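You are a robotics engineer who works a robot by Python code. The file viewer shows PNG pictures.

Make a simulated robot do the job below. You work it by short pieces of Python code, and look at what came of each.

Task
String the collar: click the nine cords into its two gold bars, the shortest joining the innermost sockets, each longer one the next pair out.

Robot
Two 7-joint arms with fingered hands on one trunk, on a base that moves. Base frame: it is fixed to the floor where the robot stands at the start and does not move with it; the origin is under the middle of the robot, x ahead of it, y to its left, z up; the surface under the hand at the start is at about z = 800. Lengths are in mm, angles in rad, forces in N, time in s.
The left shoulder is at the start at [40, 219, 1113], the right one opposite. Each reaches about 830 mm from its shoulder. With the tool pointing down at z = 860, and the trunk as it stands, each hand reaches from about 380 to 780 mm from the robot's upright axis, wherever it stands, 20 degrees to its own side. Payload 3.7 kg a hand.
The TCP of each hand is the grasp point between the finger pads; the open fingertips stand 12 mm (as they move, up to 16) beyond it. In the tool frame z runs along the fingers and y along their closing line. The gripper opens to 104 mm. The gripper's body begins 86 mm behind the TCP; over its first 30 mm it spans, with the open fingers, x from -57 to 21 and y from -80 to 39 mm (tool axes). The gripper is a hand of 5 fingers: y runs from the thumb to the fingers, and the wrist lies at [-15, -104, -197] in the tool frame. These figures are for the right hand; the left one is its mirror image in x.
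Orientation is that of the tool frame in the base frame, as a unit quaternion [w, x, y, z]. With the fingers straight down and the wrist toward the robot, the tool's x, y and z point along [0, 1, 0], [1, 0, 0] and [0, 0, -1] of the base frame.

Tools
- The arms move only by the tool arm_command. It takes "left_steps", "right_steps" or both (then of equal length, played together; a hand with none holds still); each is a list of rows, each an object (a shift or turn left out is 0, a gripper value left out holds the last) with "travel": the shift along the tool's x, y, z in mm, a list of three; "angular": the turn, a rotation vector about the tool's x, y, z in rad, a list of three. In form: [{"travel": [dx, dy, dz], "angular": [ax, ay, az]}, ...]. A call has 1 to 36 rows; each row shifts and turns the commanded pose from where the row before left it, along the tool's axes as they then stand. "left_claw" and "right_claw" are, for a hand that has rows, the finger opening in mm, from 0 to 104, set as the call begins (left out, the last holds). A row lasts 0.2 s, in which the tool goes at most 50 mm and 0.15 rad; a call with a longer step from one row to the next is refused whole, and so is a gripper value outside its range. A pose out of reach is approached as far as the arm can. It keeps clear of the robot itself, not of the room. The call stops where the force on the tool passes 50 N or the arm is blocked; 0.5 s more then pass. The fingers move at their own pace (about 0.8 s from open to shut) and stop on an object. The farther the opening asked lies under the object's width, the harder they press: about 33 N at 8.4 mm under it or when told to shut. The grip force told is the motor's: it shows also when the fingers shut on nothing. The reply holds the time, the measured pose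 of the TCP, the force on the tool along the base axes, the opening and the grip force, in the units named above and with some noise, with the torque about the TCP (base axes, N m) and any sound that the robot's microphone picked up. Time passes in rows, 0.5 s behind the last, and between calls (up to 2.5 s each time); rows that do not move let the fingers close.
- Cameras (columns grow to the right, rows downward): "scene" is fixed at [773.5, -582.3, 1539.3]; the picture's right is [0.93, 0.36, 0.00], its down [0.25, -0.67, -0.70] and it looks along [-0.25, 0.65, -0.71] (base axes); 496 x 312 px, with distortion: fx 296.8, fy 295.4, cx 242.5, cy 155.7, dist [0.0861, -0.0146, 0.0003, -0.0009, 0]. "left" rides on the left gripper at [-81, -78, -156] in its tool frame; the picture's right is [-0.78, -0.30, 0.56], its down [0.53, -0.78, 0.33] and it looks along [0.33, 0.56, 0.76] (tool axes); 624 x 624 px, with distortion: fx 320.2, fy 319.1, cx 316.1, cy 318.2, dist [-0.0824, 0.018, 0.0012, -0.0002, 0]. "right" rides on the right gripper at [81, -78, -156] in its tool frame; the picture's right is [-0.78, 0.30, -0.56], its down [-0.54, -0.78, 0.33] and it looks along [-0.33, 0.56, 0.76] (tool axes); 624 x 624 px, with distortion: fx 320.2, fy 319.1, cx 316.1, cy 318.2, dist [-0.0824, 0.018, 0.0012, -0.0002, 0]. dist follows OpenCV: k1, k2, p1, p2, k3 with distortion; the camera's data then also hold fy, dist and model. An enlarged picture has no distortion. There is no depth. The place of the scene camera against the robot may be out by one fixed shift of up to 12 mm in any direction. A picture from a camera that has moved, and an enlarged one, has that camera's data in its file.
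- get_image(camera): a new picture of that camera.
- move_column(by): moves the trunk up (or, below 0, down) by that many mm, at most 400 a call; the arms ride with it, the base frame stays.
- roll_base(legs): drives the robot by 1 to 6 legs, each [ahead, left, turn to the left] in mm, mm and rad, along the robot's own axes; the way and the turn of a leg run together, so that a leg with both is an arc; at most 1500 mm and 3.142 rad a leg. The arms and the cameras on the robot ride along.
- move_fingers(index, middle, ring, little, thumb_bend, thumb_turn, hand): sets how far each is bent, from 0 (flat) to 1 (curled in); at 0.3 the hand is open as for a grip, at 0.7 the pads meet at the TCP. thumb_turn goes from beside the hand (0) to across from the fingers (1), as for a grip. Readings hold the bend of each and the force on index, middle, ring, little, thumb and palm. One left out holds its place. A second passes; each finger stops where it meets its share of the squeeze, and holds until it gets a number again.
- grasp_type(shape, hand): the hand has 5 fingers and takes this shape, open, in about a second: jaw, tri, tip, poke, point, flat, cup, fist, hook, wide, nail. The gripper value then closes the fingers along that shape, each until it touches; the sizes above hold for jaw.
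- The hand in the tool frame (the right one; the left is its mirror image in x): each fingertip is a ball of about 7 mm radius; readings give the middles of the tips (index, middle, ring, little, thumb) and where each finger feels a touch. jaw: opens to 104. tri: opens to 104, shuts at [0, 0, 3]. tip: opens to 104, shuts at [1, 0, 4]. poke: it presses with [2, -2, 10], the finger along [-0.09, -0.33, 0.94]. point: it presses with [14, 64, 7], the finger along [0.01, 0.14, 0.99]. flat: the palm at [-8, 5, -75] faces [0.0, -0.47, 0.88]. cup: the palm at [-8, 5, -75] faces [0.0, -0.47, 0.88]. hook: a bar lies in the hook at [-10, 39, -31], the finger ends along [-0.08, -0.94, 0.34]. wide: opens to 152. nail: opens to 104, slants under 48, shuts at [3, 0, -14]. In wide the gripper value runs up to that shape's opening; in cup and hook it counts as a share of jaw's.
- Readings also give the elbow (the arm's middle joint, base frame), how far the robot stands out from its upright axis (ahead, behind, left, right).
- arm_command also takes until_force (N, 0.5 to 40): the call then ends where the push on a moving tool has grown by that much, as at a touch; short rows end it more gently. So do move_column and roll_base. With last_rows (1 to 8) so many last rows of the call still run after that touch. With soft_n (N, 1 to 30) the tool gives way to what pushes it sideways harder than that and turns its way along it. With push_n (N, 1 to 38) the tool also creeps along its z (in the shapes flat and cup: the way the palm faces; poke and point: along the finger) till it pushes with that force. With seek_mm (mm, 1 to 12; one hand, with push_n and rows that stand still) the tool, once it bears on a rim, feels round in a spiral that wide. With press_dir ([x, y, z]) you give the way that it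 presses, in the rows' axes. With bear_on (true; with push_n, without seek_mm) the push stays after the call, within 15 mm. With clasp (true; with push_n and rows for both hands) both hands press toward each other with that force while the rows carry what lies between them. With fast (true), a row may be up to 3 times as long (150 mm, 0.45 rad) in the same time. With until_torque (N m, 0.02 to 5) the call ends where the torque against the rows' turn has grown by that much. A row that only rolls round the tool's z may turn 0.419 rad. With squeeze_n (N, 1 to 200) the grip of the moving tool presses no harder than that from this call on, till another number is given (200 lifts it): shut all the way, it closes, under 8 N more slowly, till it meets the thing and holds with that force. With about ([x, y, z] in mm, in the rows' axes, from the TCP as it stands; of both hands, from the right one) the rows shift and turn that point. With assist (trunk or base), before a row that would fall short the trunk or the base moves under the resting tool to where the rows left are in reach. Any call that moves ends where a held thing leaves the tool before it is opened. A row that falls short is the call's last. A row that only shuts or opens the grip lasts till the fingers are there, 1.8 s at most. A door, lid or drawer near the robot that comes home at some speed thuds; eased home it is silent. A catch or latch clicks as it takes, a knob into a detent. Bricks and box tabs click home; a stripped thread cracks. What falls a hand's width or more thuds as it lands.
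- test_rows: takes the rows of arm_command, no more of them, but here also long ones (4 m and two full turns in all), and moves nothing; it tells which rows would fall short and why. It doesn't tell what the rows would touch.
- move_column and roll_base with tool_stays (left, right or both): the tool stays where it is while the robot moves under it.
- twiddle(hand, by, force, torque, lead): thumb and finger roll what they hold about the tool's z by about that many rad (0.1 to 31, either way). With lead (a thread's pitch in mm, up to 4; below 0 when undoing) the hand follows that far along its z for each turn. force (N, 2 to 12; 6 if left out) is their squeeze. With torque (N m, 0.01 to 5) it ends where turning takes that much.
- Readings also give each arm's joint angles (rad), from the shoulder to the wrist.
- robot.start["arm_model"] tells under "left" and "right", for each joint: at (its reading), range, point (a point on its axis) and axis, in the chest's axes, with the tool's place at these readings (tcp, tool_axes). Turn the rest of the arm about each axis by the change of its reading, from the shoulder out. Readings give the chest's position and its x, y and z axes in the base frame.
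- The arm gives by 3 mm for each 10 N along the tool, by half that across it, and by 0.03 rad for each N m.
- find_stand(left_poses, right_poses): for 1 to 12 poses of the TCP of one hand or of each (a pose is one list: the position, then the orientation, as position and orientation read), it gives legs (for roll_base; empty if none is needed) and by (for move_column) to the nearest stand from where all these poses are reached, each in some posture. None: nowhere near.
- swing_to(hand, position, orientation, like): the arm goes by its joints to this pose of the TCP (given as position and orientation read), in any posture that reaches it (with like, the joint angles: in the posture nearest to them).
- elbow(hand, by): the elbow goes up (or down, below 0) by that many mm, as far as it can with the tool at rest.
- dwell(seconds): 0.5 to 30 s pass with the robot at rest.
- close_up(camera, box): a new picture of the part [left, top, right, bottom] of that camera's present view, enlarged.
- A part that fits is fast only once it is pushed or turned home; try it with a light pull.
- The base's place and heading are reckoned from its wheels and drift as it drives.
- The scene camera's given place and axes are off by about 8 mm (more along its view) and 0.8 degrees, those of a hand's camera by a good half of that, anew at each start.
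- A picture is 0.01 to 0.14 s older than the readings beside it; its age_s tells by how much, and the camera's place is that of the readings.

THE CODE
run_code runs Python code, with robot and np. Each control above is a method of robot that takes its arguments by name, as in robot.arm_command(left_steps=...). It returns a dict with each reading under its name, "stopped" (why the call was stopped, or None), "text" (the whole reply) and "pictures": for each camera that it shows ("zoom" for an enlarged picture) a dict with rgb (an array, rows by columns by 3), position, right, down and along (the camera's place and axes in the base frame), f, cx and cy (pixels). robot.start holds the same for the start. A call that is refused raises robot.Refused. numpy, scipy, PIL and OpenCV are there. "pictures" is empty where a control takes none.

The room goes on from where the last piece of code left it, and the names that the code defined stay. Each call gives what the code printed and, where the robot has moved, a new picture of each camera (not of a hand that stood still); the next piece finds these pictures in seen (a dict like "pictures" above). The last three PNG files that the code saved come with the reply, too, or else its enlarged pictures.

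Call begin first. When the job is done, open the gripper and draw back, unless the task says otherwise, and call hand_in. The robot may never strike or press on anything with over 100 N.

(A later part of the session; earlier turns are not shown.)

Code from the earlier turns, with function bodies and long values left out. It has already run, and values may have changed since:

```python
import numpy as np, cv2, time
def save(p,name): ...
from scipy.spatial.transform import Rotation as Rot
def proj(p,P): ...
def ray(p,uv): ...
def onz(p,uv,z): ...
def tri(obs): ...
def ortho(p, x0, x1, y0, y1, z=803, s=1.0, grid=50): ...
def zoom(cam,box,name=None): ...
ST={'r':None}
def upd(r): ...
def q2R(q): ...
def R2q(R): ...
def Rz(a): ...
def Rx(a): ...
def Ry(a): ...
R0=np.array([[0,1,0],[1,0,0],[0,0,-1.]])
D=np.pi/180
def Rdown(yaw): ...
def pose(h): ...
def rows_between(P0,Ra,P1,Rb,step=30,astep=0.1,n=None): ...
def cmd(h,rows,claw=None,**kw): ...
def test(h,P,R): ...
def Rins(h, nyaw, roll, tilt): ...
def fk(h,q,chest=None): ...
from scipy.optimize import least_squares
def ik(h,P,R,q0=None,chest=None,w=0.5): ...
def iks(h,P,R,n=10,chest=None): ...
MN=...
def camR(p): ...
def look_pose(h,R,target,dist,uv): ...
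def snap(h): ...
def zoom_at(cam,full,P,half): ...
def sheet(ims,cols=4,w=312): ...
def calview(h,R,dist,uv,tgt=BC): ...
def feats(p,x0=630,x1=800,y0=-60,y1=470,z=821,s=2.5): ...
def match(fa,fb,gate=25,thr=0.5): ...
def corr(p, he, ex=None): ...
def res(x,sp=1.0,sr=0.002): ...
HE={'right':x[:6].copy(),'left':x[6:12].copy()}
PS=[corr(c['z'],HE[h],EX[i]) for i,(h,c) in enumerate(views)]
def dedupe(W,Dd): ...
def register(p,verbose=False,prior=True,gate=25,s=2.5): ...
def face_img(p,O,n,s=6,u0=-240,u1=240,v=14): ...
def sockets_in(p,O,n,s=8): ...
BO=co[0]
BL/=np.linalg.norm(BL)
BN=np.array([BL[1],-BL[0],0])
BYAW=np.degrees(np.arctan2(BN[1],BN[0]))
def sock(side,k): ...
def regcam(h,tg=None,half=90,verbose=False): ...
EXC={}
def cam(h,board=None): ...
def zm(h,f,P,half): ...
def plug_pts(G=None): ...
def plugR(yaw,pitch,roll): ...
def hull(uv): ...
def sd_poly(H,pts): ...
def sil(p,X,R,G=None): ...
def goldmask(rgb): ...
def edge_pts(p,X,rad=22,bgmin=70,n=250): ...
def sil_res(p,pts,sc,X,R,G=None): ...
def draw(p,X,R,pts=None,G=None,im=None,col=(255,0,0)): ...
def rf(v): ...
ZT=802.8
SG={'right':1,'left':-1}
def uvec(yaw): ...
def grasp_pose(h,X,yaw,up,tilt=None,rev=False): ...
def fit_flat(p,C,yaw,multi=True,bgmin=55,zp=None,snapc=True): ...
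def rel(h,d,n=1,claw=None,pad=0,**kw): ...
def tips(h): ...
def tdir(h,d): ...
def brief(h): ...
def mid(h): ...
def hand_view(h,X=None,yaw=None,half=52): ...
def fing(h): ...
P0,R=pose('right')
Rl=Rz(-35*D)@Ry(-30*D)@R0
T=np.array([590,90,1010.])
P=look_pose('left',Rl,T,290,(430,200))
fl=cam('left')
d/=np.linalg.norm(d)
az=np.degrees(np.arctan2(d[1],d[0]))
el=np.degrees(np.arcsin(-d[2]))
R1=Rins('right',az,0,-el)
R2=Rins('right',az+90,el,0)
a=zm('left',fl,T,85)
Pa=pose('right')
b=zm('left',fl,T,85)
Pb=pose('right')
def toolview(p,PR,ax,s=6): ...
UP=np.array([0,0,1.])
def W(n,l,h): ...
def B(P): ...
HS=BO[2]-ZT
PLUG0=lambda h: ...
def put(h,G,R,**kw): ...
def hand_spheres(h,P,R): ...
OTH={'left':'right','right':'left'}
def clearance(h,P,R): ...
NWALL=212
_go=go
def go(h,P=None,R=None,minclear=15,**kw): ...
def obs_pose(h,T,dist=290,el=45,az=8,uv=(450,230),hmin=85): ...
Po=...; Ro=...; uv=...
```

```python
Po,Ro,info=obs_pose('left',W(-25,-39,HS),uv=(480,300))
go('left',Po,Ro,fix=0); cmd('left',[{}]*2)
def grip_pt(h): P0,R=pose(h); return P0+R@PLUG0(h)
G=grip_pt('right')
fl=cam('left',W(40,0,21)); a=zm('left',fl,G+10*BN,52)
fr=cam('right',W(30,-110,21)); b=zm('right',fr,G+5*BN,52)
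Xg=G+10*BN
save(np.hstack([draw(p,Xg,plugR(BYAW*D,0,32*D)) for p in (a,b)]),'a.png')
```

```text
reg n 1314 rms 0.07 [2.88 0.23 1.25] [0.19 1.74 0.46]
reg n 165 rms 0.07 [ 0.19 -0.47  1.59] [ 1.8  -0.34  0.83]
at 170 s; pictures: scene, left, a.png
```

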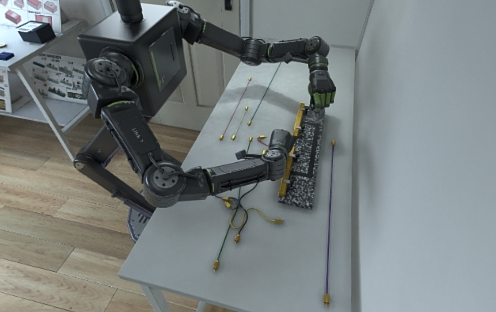

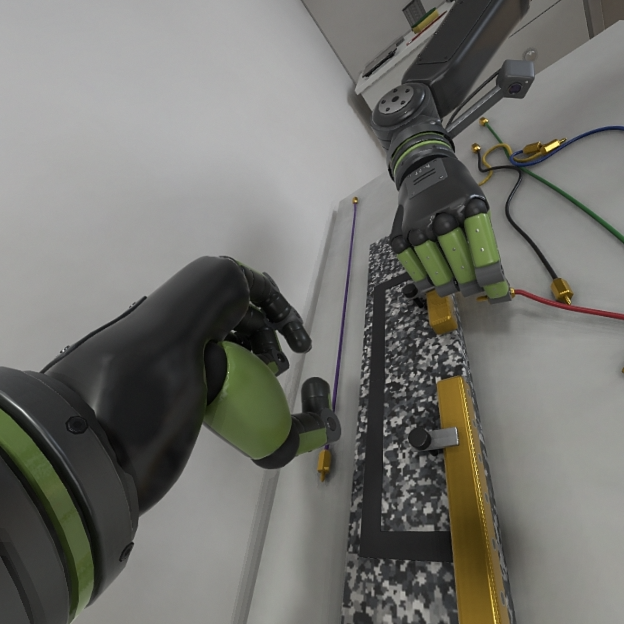

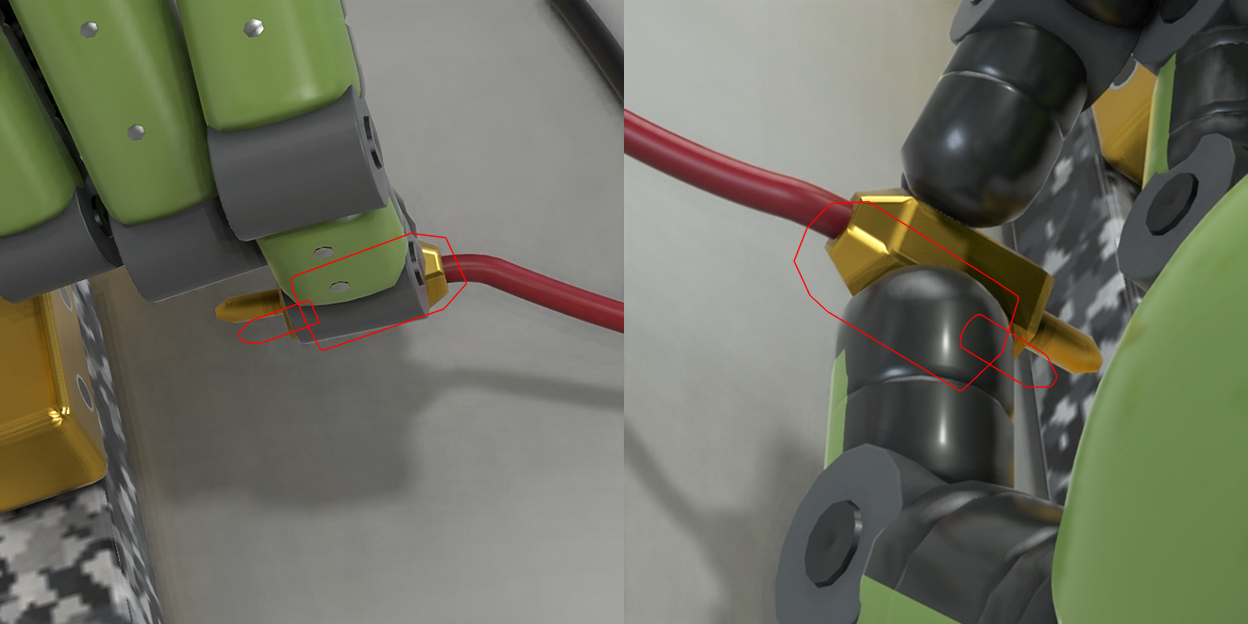

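```python
def barmask(p,grow=0.8):
    m=np.zeros(p['rgb'].shape[:2],np.uint8)
    for side in (1,-1):
        for l0 in np.arange(26,236,10.):
            c=np.array([W(n,side*l,h) for n in (-grow,19) for l in (l0,l0+10) for h in (21-grow,HS+8+grow)])
            if ((c-p['position'])@p['along']).min()<20: continue
            uv=proj(p,c)
            if np.abs(uv).max()<20000: cv2.fillConvexPoly(m,np.round(hull(uv)).astype(np.int32),1)
    return m
def gold2(rgb):
    f=cv2.GaussianBlur(rgb,(0,0),0.9).astype(np.float32); r,g,b=f[...,0],f[...,1],f[...,2]
    m=((r-b>22)&(r-b>0.42*r)&(g>0.5*r)&(g<0.93*r+3)&(g-b>12)).astype(np.uint8)
    return cv2.morphologyEx(m,cv2.MORPH_OPEN,np.ones((3,3)))
def held_pts(p,X,R,margin=5,n=220):
    sc=p['f']/((X-p['position'])@p['along']); m=gold2(p['rgb']); bm=barmask(p)
    roi=np.zeros_like(m)
    for Hh in sil(p,X,R): cv2.fillConvexPoly(roi,np.round(Hh).astype(np.int32),1)
    roi=(cv2.distanceTransform(1-roi,cv2.DIST_L2,3)<margin*sc).astype(np.uint8)
    m=m*(1-bm); cs,_=cv2.findContours(m,cv2.RETR_EXTERNAL,cv2.CHAIN_APPROX_NONE); out=[]
    bd=cv2.dilate(bm,np.ones((5,5)))
    for c in cs:
        if cv2.contourArea(c)<2*sc*sc: continue
        c=c[:,0,:]; out.append(c[(roi[c[:,1],c[:,0]]>0)&(bd[c[:,1],c[:,0]]==0)])
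    out=np.vstack(out).astype(float) if out else np.zeros((0,2))
    if len(out)>n: out=out[np.linspace(0,len(out)-1,n).astype(int)]
    return out,sc
def fit_held(pics,X,ang,marks=None,margin=5):
    v=np.r_[X,np.array(ang)*D]; v0=v.copy()
    for fs,mg in ((1.5,margin),(0.6,3),(0.25,1.5),(0.15,1.2)):
        E=[(p,)+held_pts(p,v[:3],plugR(*v[3:]),mg) for p in pics]
        def f(v):
            R=plugR(*v[3:]); out=[]
            for p,pts,sc in E:
                if len(pts)==0: continue
                d=sil_res(p,pts,sc,v[:3],R)
                out.append(np.where(d>0,2*fs*np.sqrt(np.log1p((d/(2*fs))**2)),-0.7*fs*np.sqrt(1-np.exp(-(d/(0.7*fs))**2))))
            out.append([(v[5]-v0[5])/0.3*fs,(v[3]-v0[3])/0.5*fs,(v[4]-v0[4])/0.5*fs])
            out.append((v[:3]-v0[:3])/20*fs)
            return np.concatenate(out)
        so=least_squares(f,v,x_scale=[1,1,1,.05,.05,.1],max_nfev=40); v=so.x
    R=plugR(*v[3:]); ims=[draw(p,v[:3],R,pts) for p,pts,sc in E]
    inl=[int((np.abs(sil_res(p,pts,sc,v[:3],R))<0.25).sum()) if len(pts) else 0 for p,pts,sc in E]
    return v[:3],v[3:]/D,inl,ims
t,e=tri([(a,(217,313)),(b,(476,364))]); rr,e2=tri([(a,(441,270)),(b,(217,221))]); d=(t-rr); print(B(t),e,B(rr),e2,np.linalg.norm(d),np.degrees(np.arctan2(d[1],d[0]))-BYAW,np.degrees(np.arcsin(d[2]/np.linalg.norm(d))))
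X1,an,inl,ims=fit_held([a,b],Xg,[BYAW,0,32]); print(B(X1+9*plugR(*an*D)[:,0]),an-[BYAW,0,0],inl)
r=cmd('right',[{}]*6,claw=0,squeeze_n=12); brief('right')
fl=cam('left',W(40,0,21)); a=zm('left',fl,G+10*BN,52)
fr=cam('right',W(30,-110,21)); b=zm('right',fr,G+5*BN,52)
X2,an2,inl,ims2=fit_held([a,b],X1,an); print(B(X2+9*plugR(*an2*D)[:,0]),an2-[BYAW,0,0],inl)
save(np.vstack([np.hstack(ims)[130:480],np.hstack(ims2)[130:480]]),'a.png')
```

```text
[-21.31 -41.5   34.6 ] [0.1905517686309708, 0.19055176863088108] [-49.28 -37.84  30.97] [0.12686139594785473, 0.1268613959476814] 28.43879326196869 -7.438364944096929 7.341390673613143
[-21.32 -41.58  34.46] [-7.36  6.34 33.22] [134, 118]
right P [617.4, 160.6, 825.5] F [0.04, -0.09, -0.1] w 4.2 grip 11.9 ff [10.4, 0.0, 10.7] tips [[4.9, 7.9, -12.7], [3.0, -13.0, -14.9]] touch [[4.0, 2.8, -9.0], None, None, None, [5.3, -8.3, -9.7]] stop None
reg n 1321 rms 0.08 [2.95 0.29 1.33] [0.1  1.74 0.51]
reg n 152 rms 0.07 [ 0.23 -0.44  1.13] [ 1.77 -0.31  0.84]
[-21.65 -40.37  34.58] [-4.57  6.27 32.87] [133, 114]
at 171 s; pictures: scene, a.png
```

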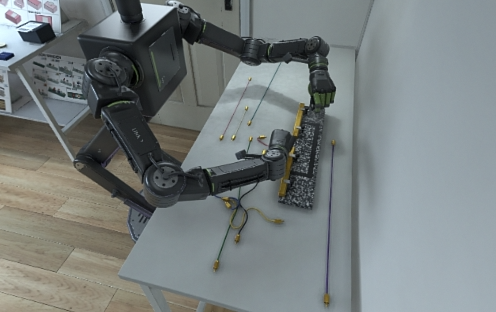

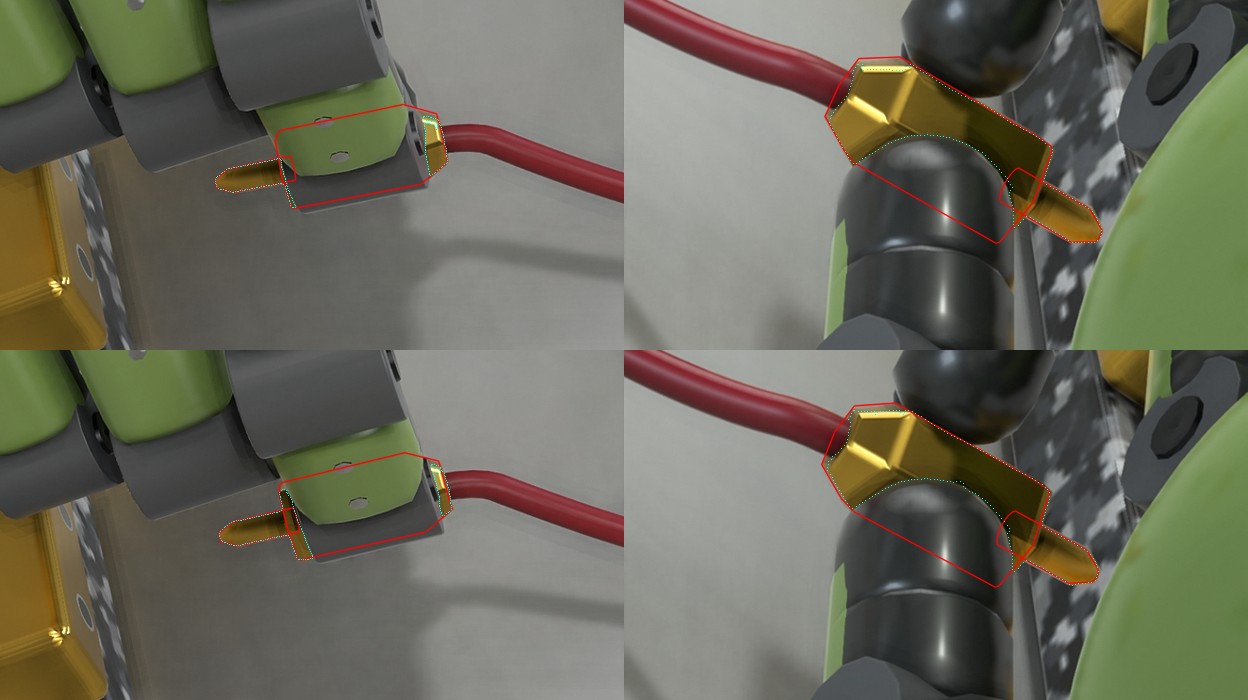

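```python
def bview(p,plane,val,r0,r1,s=6):
    # plane 'h': n up, l left
    ns=np.arange(r0[1],r0[0],-1/s); ls=np.arange(r1[1],r1[0],-1/s)
    P=W(0,0,val)+ns[:,None,None]*BN+ls[None,:,None]*BL; uv=proj(p,P).astype(np.float32)
    return cv2.remap(np.ascontiguousarray(p['rgb']),uv[...,0],uv[...,1],cv2.INTER_CUBIC)
for i in (1,4,12,8):
    print(i,proj(PS[i],W(30,-77,50)))
save(np.hstack([cv2.resize(PS[i]['rgb'][int(v)-80:int(v)+80,int(u)-80:int(u)+80],None,fx=3,fy=3,interpolation=cv2.INTER_CUBIC) for i in (1,12,8) for u,v in [proj(PS[i],W(30,-77,50))]]),'a.png')
```

```text
1 [259.16 436.4 ]
4 [545.75 378.8 ]
12 [469.75 117.53]
8 [209.37 119.56]
at 171 s; pictures: a.png
```

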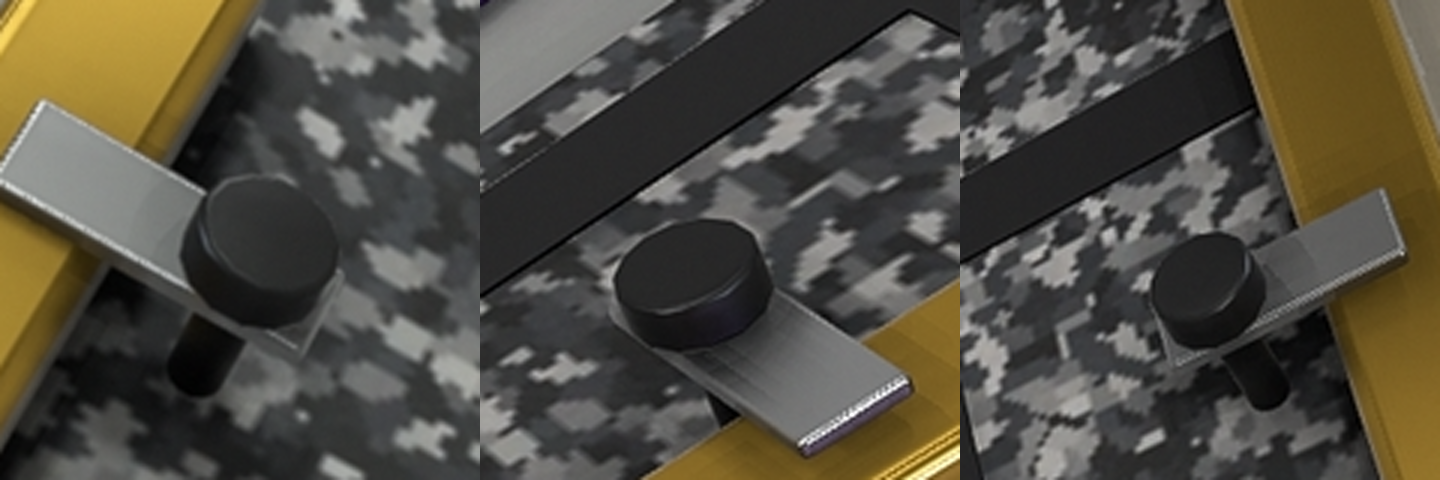

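```python
def back(i,j,u,v):
    c=proj(PS[i],W(30,-77,50)); return (int(c[0])-80+(u-480*j+0.5)/3-0.5,int(c[1])-80+(v+0.5)/3-0.5)
for pts in ([(270,237),(688,270),(1201,282)],[(43,100),(908,378),(1382,190)]):
    X_,e=tri([(PS[i],back(i,j,*pts[j])) for j,i in enumerate((1,12,8))]); print(B(X_),e)
```

```text
[ 31.85 -73.33  47.77] [0.2202435571831176, 0.3004413122180685, 0.14557218874608083]
[  7.58 -74.87  46.72] [3.114284727972992, 3.673104499003248, 0.8474854832668939]
at 171 s; pictures: none, as the robot has not moved
```

```python
HELD={}
def measure(h,X=None,an=None,show='a.png',margin=5,verbose=False):
    o=OTH[h]; s=SG[h]
    if X is None: X,an=predict(h)
    l=B(X)[1]
    def reg(c,tgs):
        f=corr(snap(c),HE[c]); best=None
        for tg,half in tgs:
            if (tg-f['position'])@f['along']<30: continue
            q=register(corr(zoom_at(c,f,tg,half),HE[c]))
            if q is not None and (best is None or q['n']>best['n']): best=q
            if best is not None and best['n']>120: break
        EXC[c]=best['ex'] if best is not None else np.zeros(6)
        return corr(f,np.zeros(6),EXC[c]),(best['n'] if best is not None else 0)
    fo,no=reg(o,[(W(45,l+s*45,21),90),(W(45,l+s*100,21),110)])
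    fh,nh=reg(h,[(W(30,l-s*71,21),90),(W(30,l+s*120,21),90),(W(30,l-s*40,21),150)])
    a=zm(o,fo,X,52); b=zm(h,fh,X-5*BN,52)
    X,an,inl,ims=fit_held([a,b],X,an,margin=margin); Rp=plugR(*an*D); tip=X+9*Rp[:,0]
    P0,R=pose(h); HELD[h]=dict(X=R.T@(X-P0),R=R.T@Rp,tip=tip,d=Rp[:,0],an=an,Xw=X,pics=(a,b))
    print('tip',B(tip),'yaw,pitch,roll',an-[BYAW,0,0],'inl',inl,'reg',no,nh,EXC[h][3:])
    if show:
        for im,p in zip(ims,(a,b)):
            for side in (1,-1):
                for k in range(9):
                    c=sock(side,k)
                    if np.linalg.norm(c-tip)<60:
                        th=np.linspace(0,6.3,24); uv=proj(p,c+2.3*(np.outer(np.cos(th),BL)+np.outer(np.sin(th),UP)))
                        cv2.polylines(im,[np.round(uv*16).astype(np.int32)],True,(0,255,0),1,cv2.LINE_AA,4)
        save(np.hstack(ims)[120:500],show)
    return tip,Rp[:,0]
def Rang(Rp):
    d=Rp[:,0]; yaw=np.arctan2(d[1],d[0]); pit=np.arcsin(d[2]); M=plugR(yaw,pit,0).T@Rp
    return np.array([yaw,pit,np.arctan2(M[2,1],M[1,1])])/D
def predict(h):
    P0,R=pose(h); H=HELD[h]; return P0+R@H['X'],Rang(R@H['R'])
def align(h,tgt,turn=True,step=6,dirv=None):
    H=HELD[h]; P0,R=pose(h); tip=H['tip']; d=H['d']; dirv=BN if dirv is None else dirv
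    ax=np.cross(d,dirv); dR=Rot.from_rotvec(ax/np.linalg.norm(ax)*np.arcsin(np.linalg.norm(ax))).as_matrix() if turn else np.eye(3)
    P=tgt+dR@(P0-tip)
    r=cmd(h,rows_between(P0,R,P,dR@R,step,0.04)+[{}]*2)
    if r['stopped']: print(r['stopped'])
    return r
P0,R=pose('right'); Rp=plugR(*an2*D); HELD['right']=dict(X=R.T@(X2-P0),R=R.T@Rp,tip=X2+9*Rp[:,0],d=Rp[:,0])
S=sock(-1,0)
align('right',S-10*BN); brief('right'); measure('right')
```

```text
right P [626.2, 161.2, 825.4] F [0.12, -0.07, -0.11] w 4.1 grip 12.5 ff [10.4, 0.1, 10.7] tips [[4.9, 7.9, -12.7], [3.0, -13.0, -14.9]] touch [[3.8, 3.3, -8.6], None, None, None, [5.2, -8.5, -8.7]] stop None
tip [-11.07 -38.72  30.7 ] yaw,pitch,roll [-1.53 -1.69 64.33] inl [149, 74] reg 1253 193 [ 1.35 -0.95  1.2 ]
at 173 s; pictures: scene, right, a.png
```

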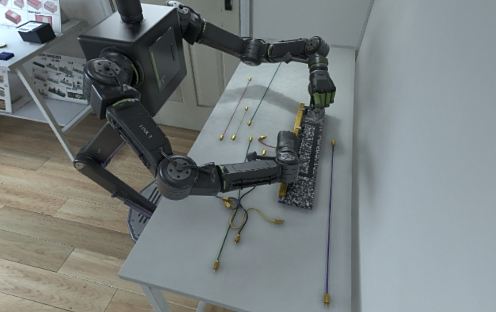

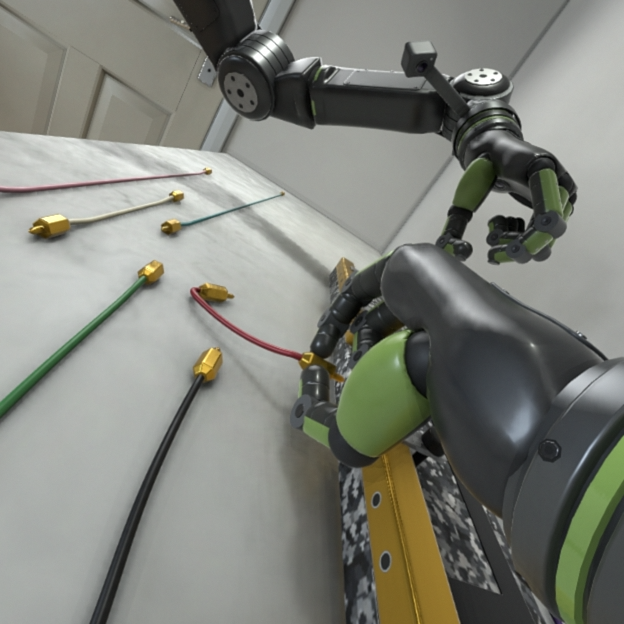

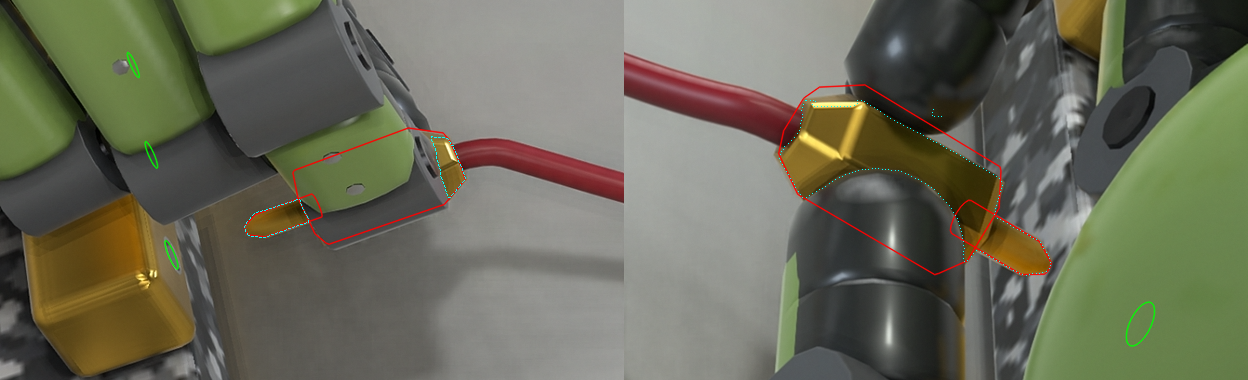

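```python
def held_pts(p,X,R,margin=5,n=220):
    sc=p['f']/((X-p['position'])@p['along']); m=gold2(p['rgb']); bm=barmask(p)
    roi=np.zeros_like(m)
    for Hh in sil(p,X,R): cv2.fillConvexPoly(roi,np.round(Hh).astype(np.int32),1)
    dt=cv2.distanceTransform(1-roi,cv2.DIST_L2,3)/sc
    m=m*(1-bm); cs,_=cv2.findContours(m,cv2.RETR_EXTERNAL,cv2.CHAIN_APPROX_NONE); out=[]
    bd=cv2.dilate(bm,np.ones((5,5)))
    for c in cs:
        if cv2.contourArea(c)<3*sc*sc: continue
        c=c[:,0,:]; dd=dt[c[:,1],c[:,0]]
        if np.median(dd)>0.5*margin: continue
        out.append(c[(dd<margin)&(bd[c[:,1],c[:,0]]==0)])
    out=np.vstack(out).astype(float) if out else np.zeros((0,2))
    if len(out)>n: out=out[np.linspace(0,len(out)-1,n).astype(int)]
    return out,sc
def fit_held(pics,X,ang,marks=None,margin=5):
    v=np.r_[X,np.array(ang)*D]; v0=v.copy(); 
    stages=[(1.5,margin),(0.6,3),(0.25,1.2),(0.15,0.8)] if margin>3 else [(0.6,margin),(0.25,1.2),(0.15,0.8)]
    for fs,mg in stages:
        E=[(p,)+held_pts(p,v[:3],plugR(*v[3:]),mg) for p in pics]
        def f(v):
            R=plugR(*v[3:]); out=[]
            for p,pts,sc in E:
                if len(pts)==0: continue
                d=sil_res(p,pts,sc,v[:3],R)
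                out.append(np.where(d>0,1.5*fs*np.sqrt(np.log1p((d/(1.5*fs))**2)),-0.7*fs*np.sqrt(1-np.exp(-(d/(0.7*fs))**2))))
            out.append([(v[5]-v0[5])/0.05*fs,(v[3]-v0[3])/0.2*fs,(v[4]-v0[4])/0.2*fs])
            out.append((v[:3]-v0[:3])/10*fs)
            return np.concatenate(out)
        so=least_squares(f,v,x_scale=[1,1,1,.05,.05,.1],max_nfev=40); v=so.x
    R=plugR(*v[3:]); ims=[draw(p,v[:3],R,pts) for p,pts,sc in E]
    inl=[int((np.abs(sil_res(p,pts,sc,v[:3],R))<0.25).sum()) if len(pts) else 0 for p,pts,sc in E]
    return v[:3],v[3:]/D,inl,ims
X_,an_=predict('right'); measure('right',X_,[an_[0],an_[1],32],margin=3,show=None)
align('right',S-3.5*BN); brief('right'); measure('right',margin=3)
```

```text
tip [-11.05 -38.73  30.83] yaw,pitch,roll [-0.69 -0.27 31.37] inl [133, 127] reg 1229 183 [ 1.27 -0.94  1.24]
right P [635.1, 160.9, 824.2] F [0.6, 0.18, 0.01] w 4.1 grip 12.0 ff [10.7, 0.0, 10.6] tips [[4.9, 7.9, -12.7], [3.0, -13.0, -14.9]] touch [[3.9, 2.5, -9.3], None, None, None, [3.7, -8.4, -9.2]] stop None
tip [ -3.04 -40.67  30.1 ] yaw,pitch,roll [ 0.89  0.57 26.55] inl [137, 97] reg 1118 185 [1.19 0.8  1.11]
at 173 s; pictures: scene, right, a.png
```

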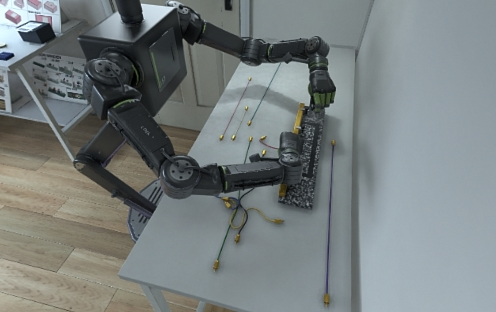

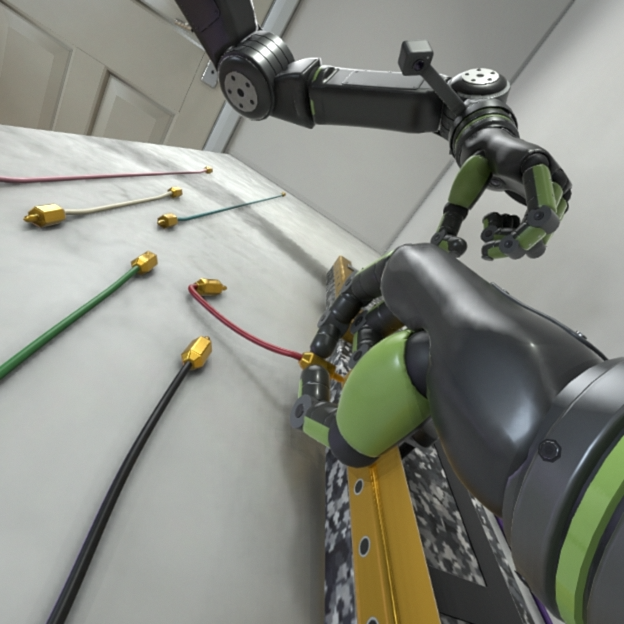

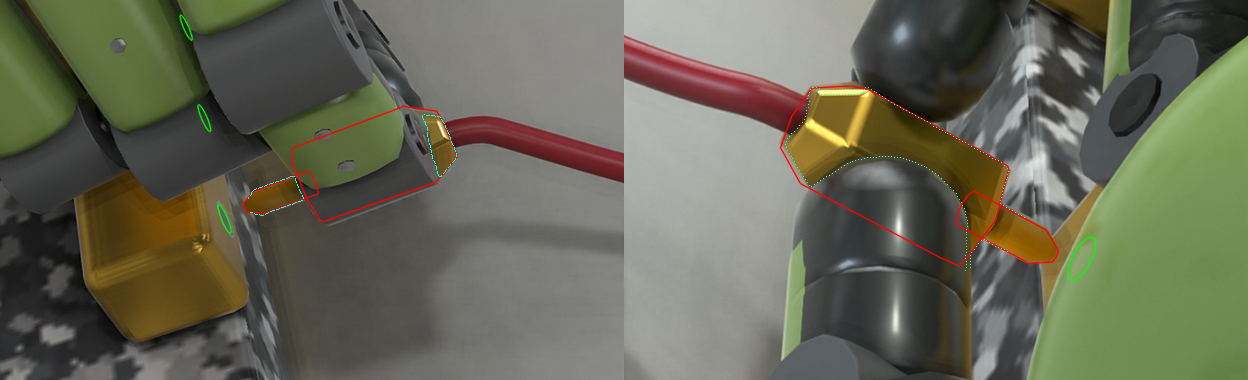

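```python
for i in range(3):
    align('right',S-3.5*BN,turn=False); print(ST['r']['right_position'],ST['r']['chest position']); tip,d=measure('right',margin=3)
    e=B(tip)-B(S)
    if np.hypot(e[1],e[2])<0.3: break
```

```text
[633.3, 162.0, 823.9] [137.5, 145.1, 1114.2]
tip [ -4.38 -39.32  30.22] yaw,pitch,roll [ 0.92  0.59 26.9 ] inl [147, 102] reg 1174 192 [3.13 0.29 1.74]
[633.1, 162.6, 825.4] [137.5, 145.2, 1114.2]
tip [ -3.33 -39.35  30.98] yaw,pitch,roll [ 1.11  0.59 25.5 ] inl [140, 99] reg 1133 206 [ 2.1  -0.11 -0.42]
[635.2, 163.0, 824.5] [137.5, 145.2, 1114.2]
tip [ -3.51 -38.6   30.86] yaw,pitch,roll [ 1.1   0.59 25.56] inl [124, 100] reg 1114 202 [ 1.63 -1.07  0.76]
at 176 s; pictures: scene, a.png
```

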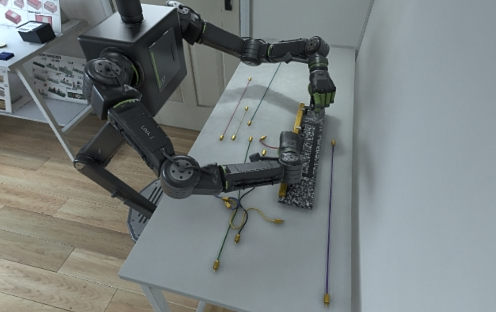

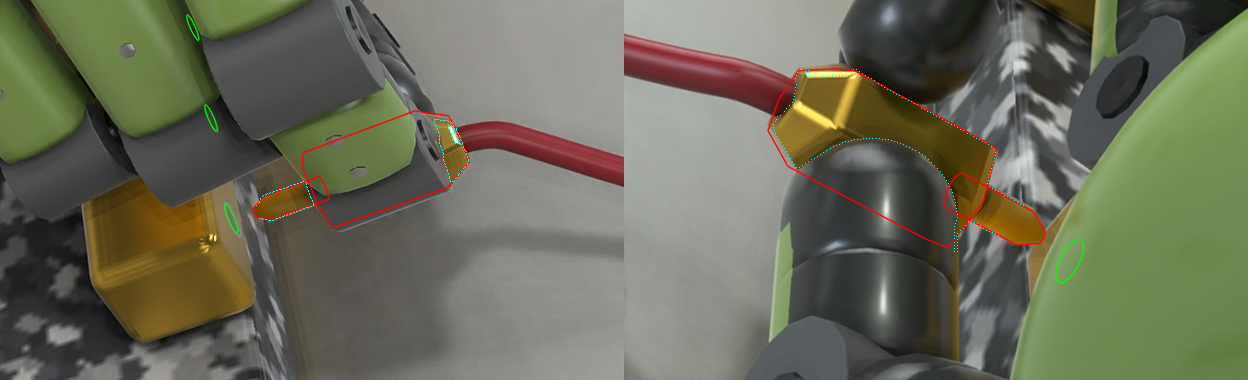

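```python
def Fb(h):
    r=ST['r']; F=np.array(r.get(h+'_mean force',r[h+'_contact_force'])); return np.array([F@BN,F@BL,F[2]])
def feed(h,dist,first=None,uf=5,step=1.0):
    P0,R=pose(h); n=max(1,int(round(abs(dist)/step))); rows=[{'travel':(R.T@BN*dist/n).tolist()}]*n
    if first is not None: rows=[{'travel':(R.T@first).tolist()}]+rows
    r=cmd(h,rows,until_force=uf); st=r['stopped']; tx=r['text']
    extra=[l for l in tx.split('\n') if any(w in l for w in ('sound','heard','click','thud','micro'))]
    r=cmd(h,[{}]*3); extra+=[l for l in r['text'].split('\n') if any(w in l for w in ('sound','heard','click','thud','micro'))]
    print('feed',dist,'TCP',B(pose(h)[0]),'F',Fb(h),'tips',[r[h+'_fingertips'][i] for i in (0,4)],'ff',[r[h+'_finger forces'][i] for i in (0,1,2,4)],st and st[:60],extra)
    return st,extra
e=S-HELD['right']['tip']; e-=BN*(e@BN)
print(B(pose('right')[0]))
feed('right',7,first=e,uf=4)
measure('right',margin=3)
```

```text
[-20.67 -31.61  21.7 ]
feed 7 TCP [-18.67 -32.71  21.3 ] F [-2.34  0.42  0.62] tips [[4.9, 7.9, -12.7], [3.0, -13.0, -14.9]] ff [10.6, 0.1, 0.0, 13.6] stopped in row 7 (right hand): the force on the tool changed []
tip [ -0.47 -39.66  30.06] yaw,pitch,roll [ 0.31  0.28 25.19] inl [124, 90] reg 1153 208 [ 3.69 -0.27  0.6 ]
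at 178 s; pictures: scene, right, a.png
```

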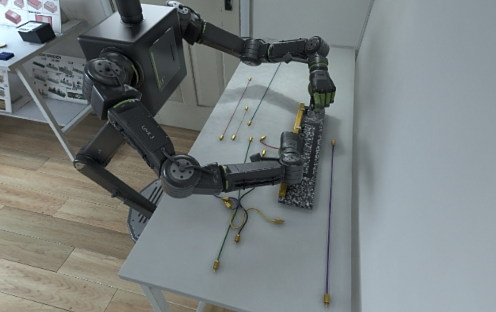

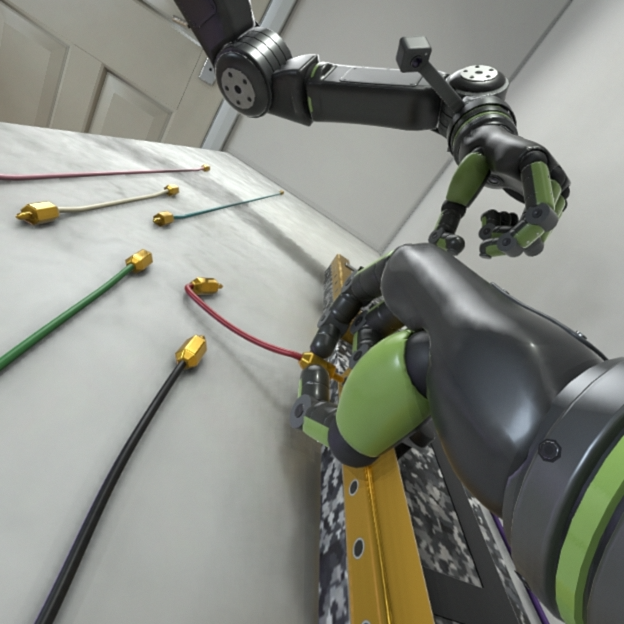

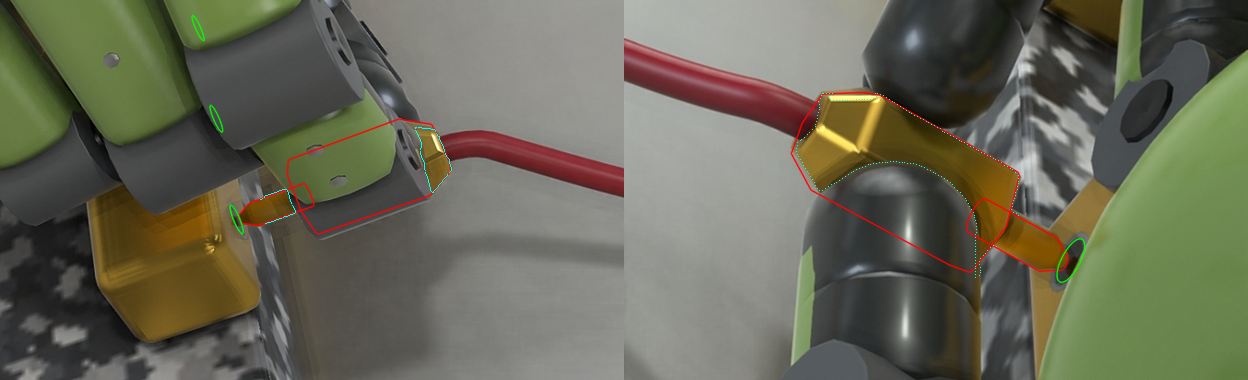

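```python
brief('right'); print(ST['r']['right_ft_torque']); print(B(pose('right')[0]),pose('right')[1].T@BN, pose('right')[1].T@UP)
P0,R=pose('right'); t=ST['r']['right_touch'][4]; print(B(P0+R@np.array(t)))
fs=snap('scene'); s=zoom_at('scene',fs,W(-10,-70,40),26)
fl=cam('left'); a=zm('left',fl,W(-10,-70,40),70)
im=np.zeros((624,624+992,3),np.uint8); im[:,:624]=a['rgb']; im[:,624:]=cv2.resize(s['rgb'],None,fx=2,fy=2,interpolation=cv2.INTER_CUBIC); save(im,'a.png')
```

```text
right P [637.3, 162.1, 824.1] F [-2.37, 0.18, 0.62] w 4.1 grip 11.6 ff [10.6, 0.1, 13.6] tips [[4.9, 7.9, -12.7], [3.0, -13.0, -14.9]] touch [[5.3, 2.6, -8.6], None, None, None, [4.1, -7.1, -9.0]] stop None
[-0.03, -0.08, -0.21]
[-18.67 -32.71  21.3 ] [-0.99 -0.02 -0.13] [ 0.1   0.53 -0.84]
[-21.38 -43.82  25.48]
at 178 s; pictures: a.png
```

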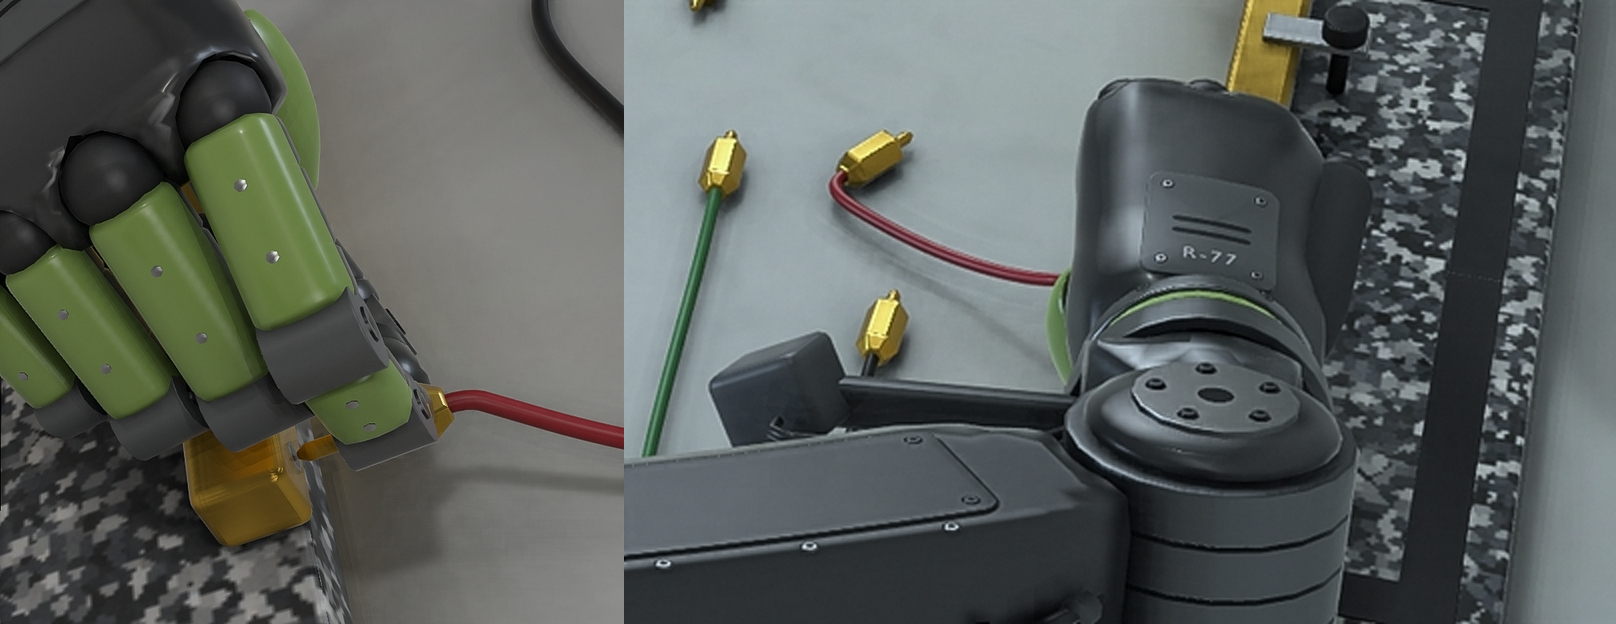

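```python
rel('right',-6*BN,n=3,pad=1)
def spin(h,rv,about,step=0.04):
    P0,R=pose(h); dR=Rot.from_rotvec(rv).as_matrix(); P=about+dR@(P0-about)
    return cmd(h,rows_between(P0,R,P,dR@R,6,step)+[{}]*2)
X_,an_=predict('right'); spin('right',-9*D*BN,X_)
X_,an_=predict('right'); measure('right',X_,[an_[0],an_[1],23],margin=3,show=None)
align('right',S-4*BN); tip,d=measure('right',margin=3)
e=S-tip; e-=BN*(e@BN)
feed('right',8,first=e,uf=4); measure('right',margin=3)
```

```text
tip [ -5.39 -41.59  29.78] yaw,pitch,roll [-2.51 -0.03 17.54] inl [119, 105] reg 1107 211 [ 1.19 -0.82  0.82]
tip [ -4.54 -40.    30.56] yaw,pitch,roll [-0.4  -0.49 18.62] inl [105, 76] reg 1101 230 [ 1.68 -1.21  0.44]
feed 8 TCP [-15.86 -32.8   20.6 ] F [-2.15  0.09  0.07] tips [[4.5, 8.3, -13.4], [4.2, -12.2, -14.1]] ff [12.2, 0.0, 0.1, 15.4] stopped in row 9 (right hand): the force on the tool changed []
tip [  2.47 -40.28  30.46] yaw,pitch,roll [-3.04  0.65 13.56] inl [113, 68] reg 1021 232 [ 1.94 -0.8   1.02]
at 185 s; pictures: scene, right, a.png
```

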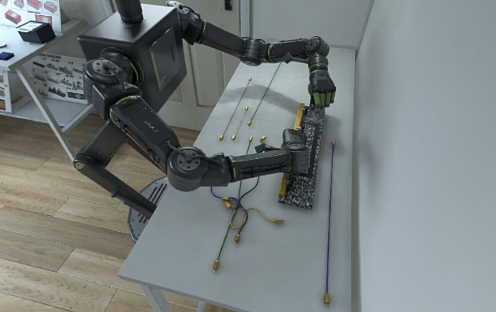

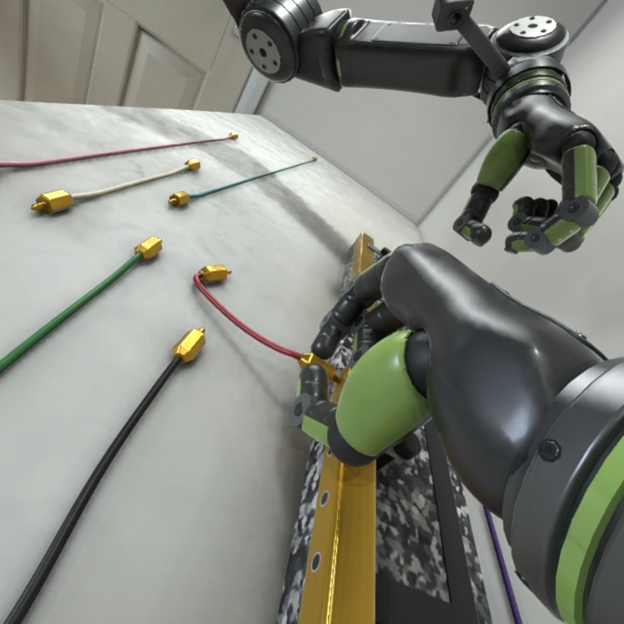

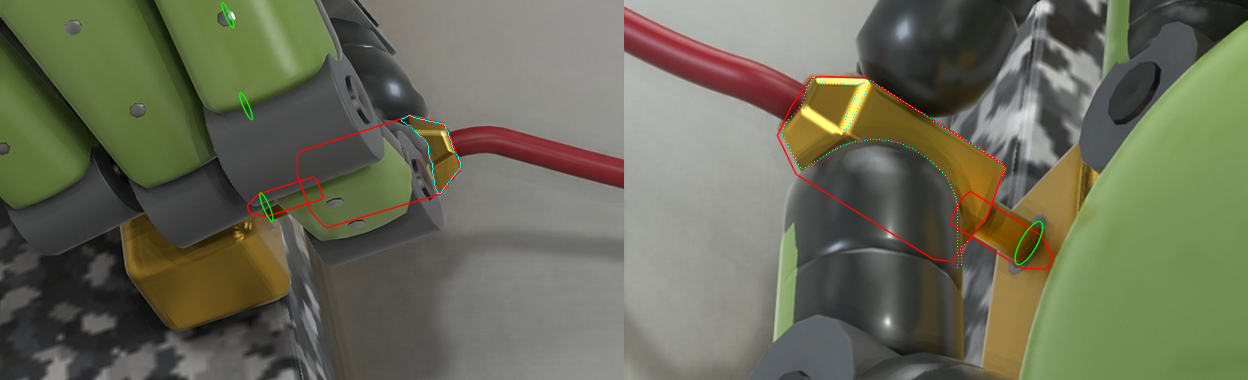

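```python
def wrench(h,n=6):
    Fs=[];Ts=[]
    for i in range(n):
        r=cmd(h,[{}]*2); Fs.append(r.get(h+'_mean force')); Ts.append(r[h+'_ft_torque'])
    M=np.array([BN,BL,UP]); F=M@np.mean(Fs,0); T=M@np.mean(Ts,0)
    print('F',F,'T',T,'lever',np.cross(F,T)/(F@F+1e-6)*1000); return F,T
wrench('right'); brief('right'); print(pose('right')[1].T@BN, pose('right')[1].T@UP)
```

```text
F [-2.19 -0.01  0.28] T [-0.04 -0.05 -0.11] lever [  2.87 -50.4   20.39]
right P [640.1, 162.3, 823.3] F [-2.16, 0.02, 0.54] w 3.4 grip 12.1 ff [12.3, 0.1, 15.4] tips [[4.5, 8.3, -13.4], [4.2, -12.2, -14.1]] touch [[3.2, 2.8, -7.8], None, None, None, [2.4, -8.1, -9.9]] stop None
[-0.99 -0.06 -0.15] [ 0.12  0.39 -0.91]
at 188 s; pictures: scene
```

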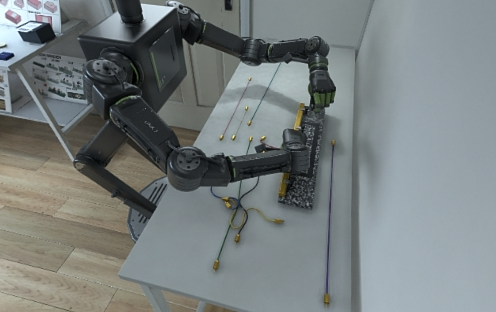

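```python
tipw=HELD['right']['tip']; P0,R=pose('right')
tip_r=P0+R@(HELD['right']['X']+9*HELD['right']['R'][:,0])
Rt=Rins('right',BYAW,10,-4); rv=Rot.from_matrix(Rt@R.T).as_rotvec(); print(rv/D)
spin('right',rv,tip_r,step=0.025); wrench('right',3)
st,ex=feed('right',5,uf=5,step=0.7); wrench('right',3)
def look(h,name='a.png'):
    o=OTH[h]; G=grip_pt(h); fo=cam(o); a=zm(o,fo,G+8*BN,52); fh=cam(h); b=zm(h,fh,G+5*BN,52); save(np.hstack([a['rgb'],b['rgb']])[120:500],name)
look('right')
```

```text
[-12.57  -4.92  -4.67]
F [ 0.19 -0.92 -0.27] T [ 0.02  0.   -0.03] lever [30.28  0.28 20.81]
feed 5 TCP [-13.37 -33.96  19.1 ] F [-1.54 -0.73  0.19] tips [[4.5, 8.3, -13.4], [3.1, -13.3, -13.9]] ff [12.0, 0.0, 0.1, 12.9] stopped in row 6 (right hand): the force on the tool changed []
F [-1.   -0.63  0.4 ] T [ 0.02 -0.01 -0.01] lever [ 6.75 -3.55 11.32]
at 196 s; pictures: scene, right, a.png
```

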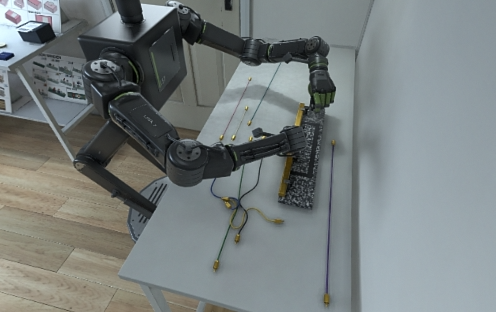

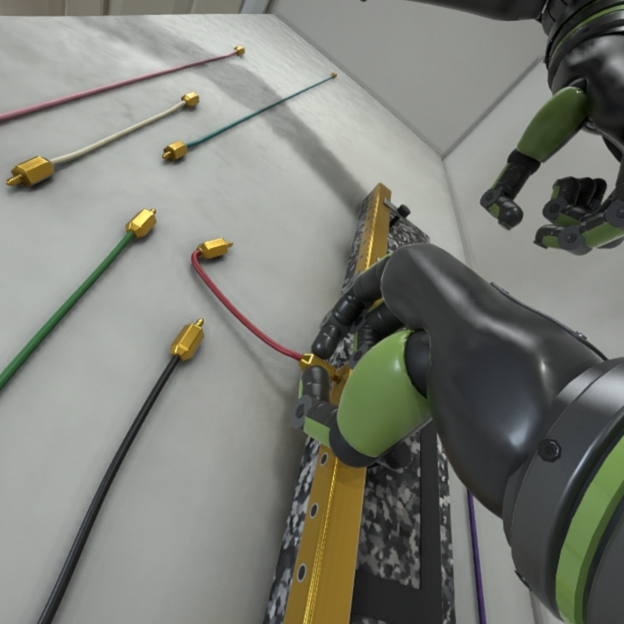

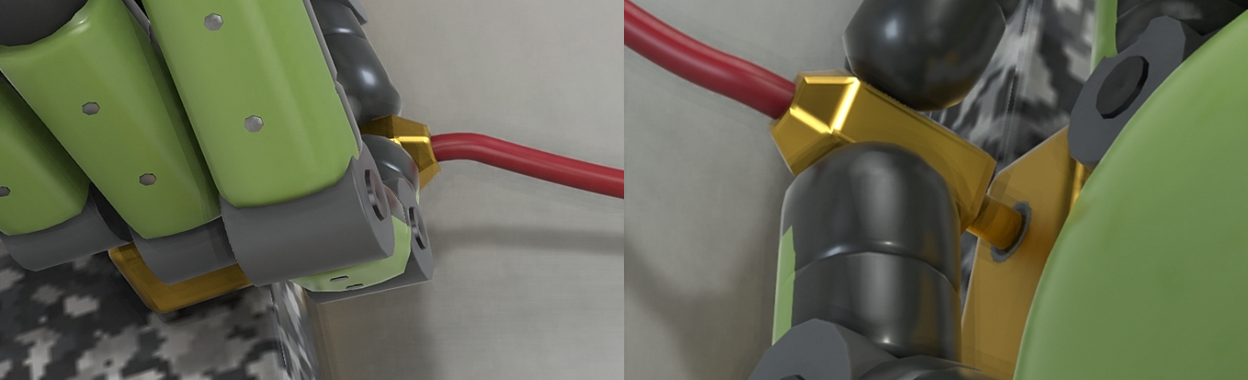

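```python
st,ex=feed('right',6,uf=12,step=0.6); wrench('right',3); look('right'); print(ST['r']['text'][-300:])
```

```text
feed 6 TCP [-11.96 -32.99  18.8 ] F [-9.42 -1.2   1.71] tips [[4.0, 8.0, -14.5], [4.0, -13.0, -13.7]] ff [12.1, 0.0, 0.1, 14.4] None []
F [-9.11 -1.66  1.36] T [-0.   -0.1  -0.07] lever [ 2.82 -7.33 10.01]
n about the tool's z of: [0.524, -1.222]
trunk travel left (down, up): [-354.0, 118.0]
robot x, y, heading: [133.8, 143.8, 0.105]
stands out: [640.0, 372.0, 416.0, 430.0]
chest position: [135.3, 144.3, 1115.6]
chest axes: [[0.9944, 0.1057, -0.0012], [-0.1057, 0.9944, 0.0002], [0.0013, -0.0001, 1.0]]
at 200 s; pictures: scene, a.png
```

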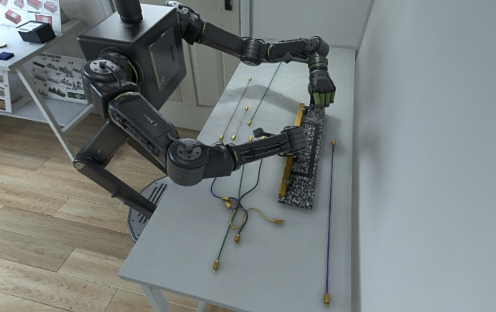

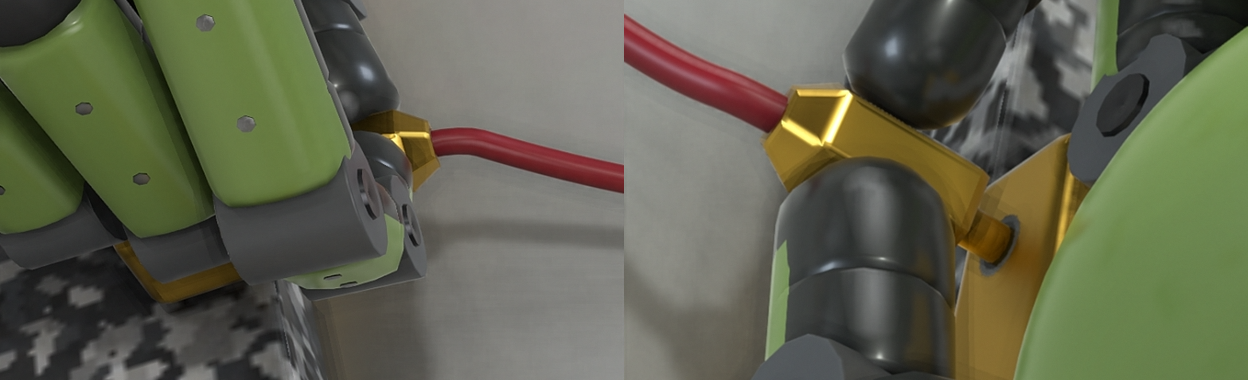

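```python
st,ex=feed('right',2.5,uf=6,step=0.5); wrench('right',2); 
fl=cam('left',W(45,6,21)); look('right')
```

```text
feed 2.5 TCP [ -9.62 -32.73  17.5 ] F [-10.78  -2.2    2.13] tips [[4.9, 6.2, -13.6], [4.7, -12.5, -13.7]] ff [11.6, 0.1, 0.1, 15.4] None []
F [-10.88  -2.56   1.95] T [ 0.02 -0.1  -0.08] lever [ 3.06 -6.53  8.51]
reg n 920 rms 0.08 [-0.35  0.38  2.51] [0.02 0.37 1.15]
at 203 s; pictures: scene, a.png
```

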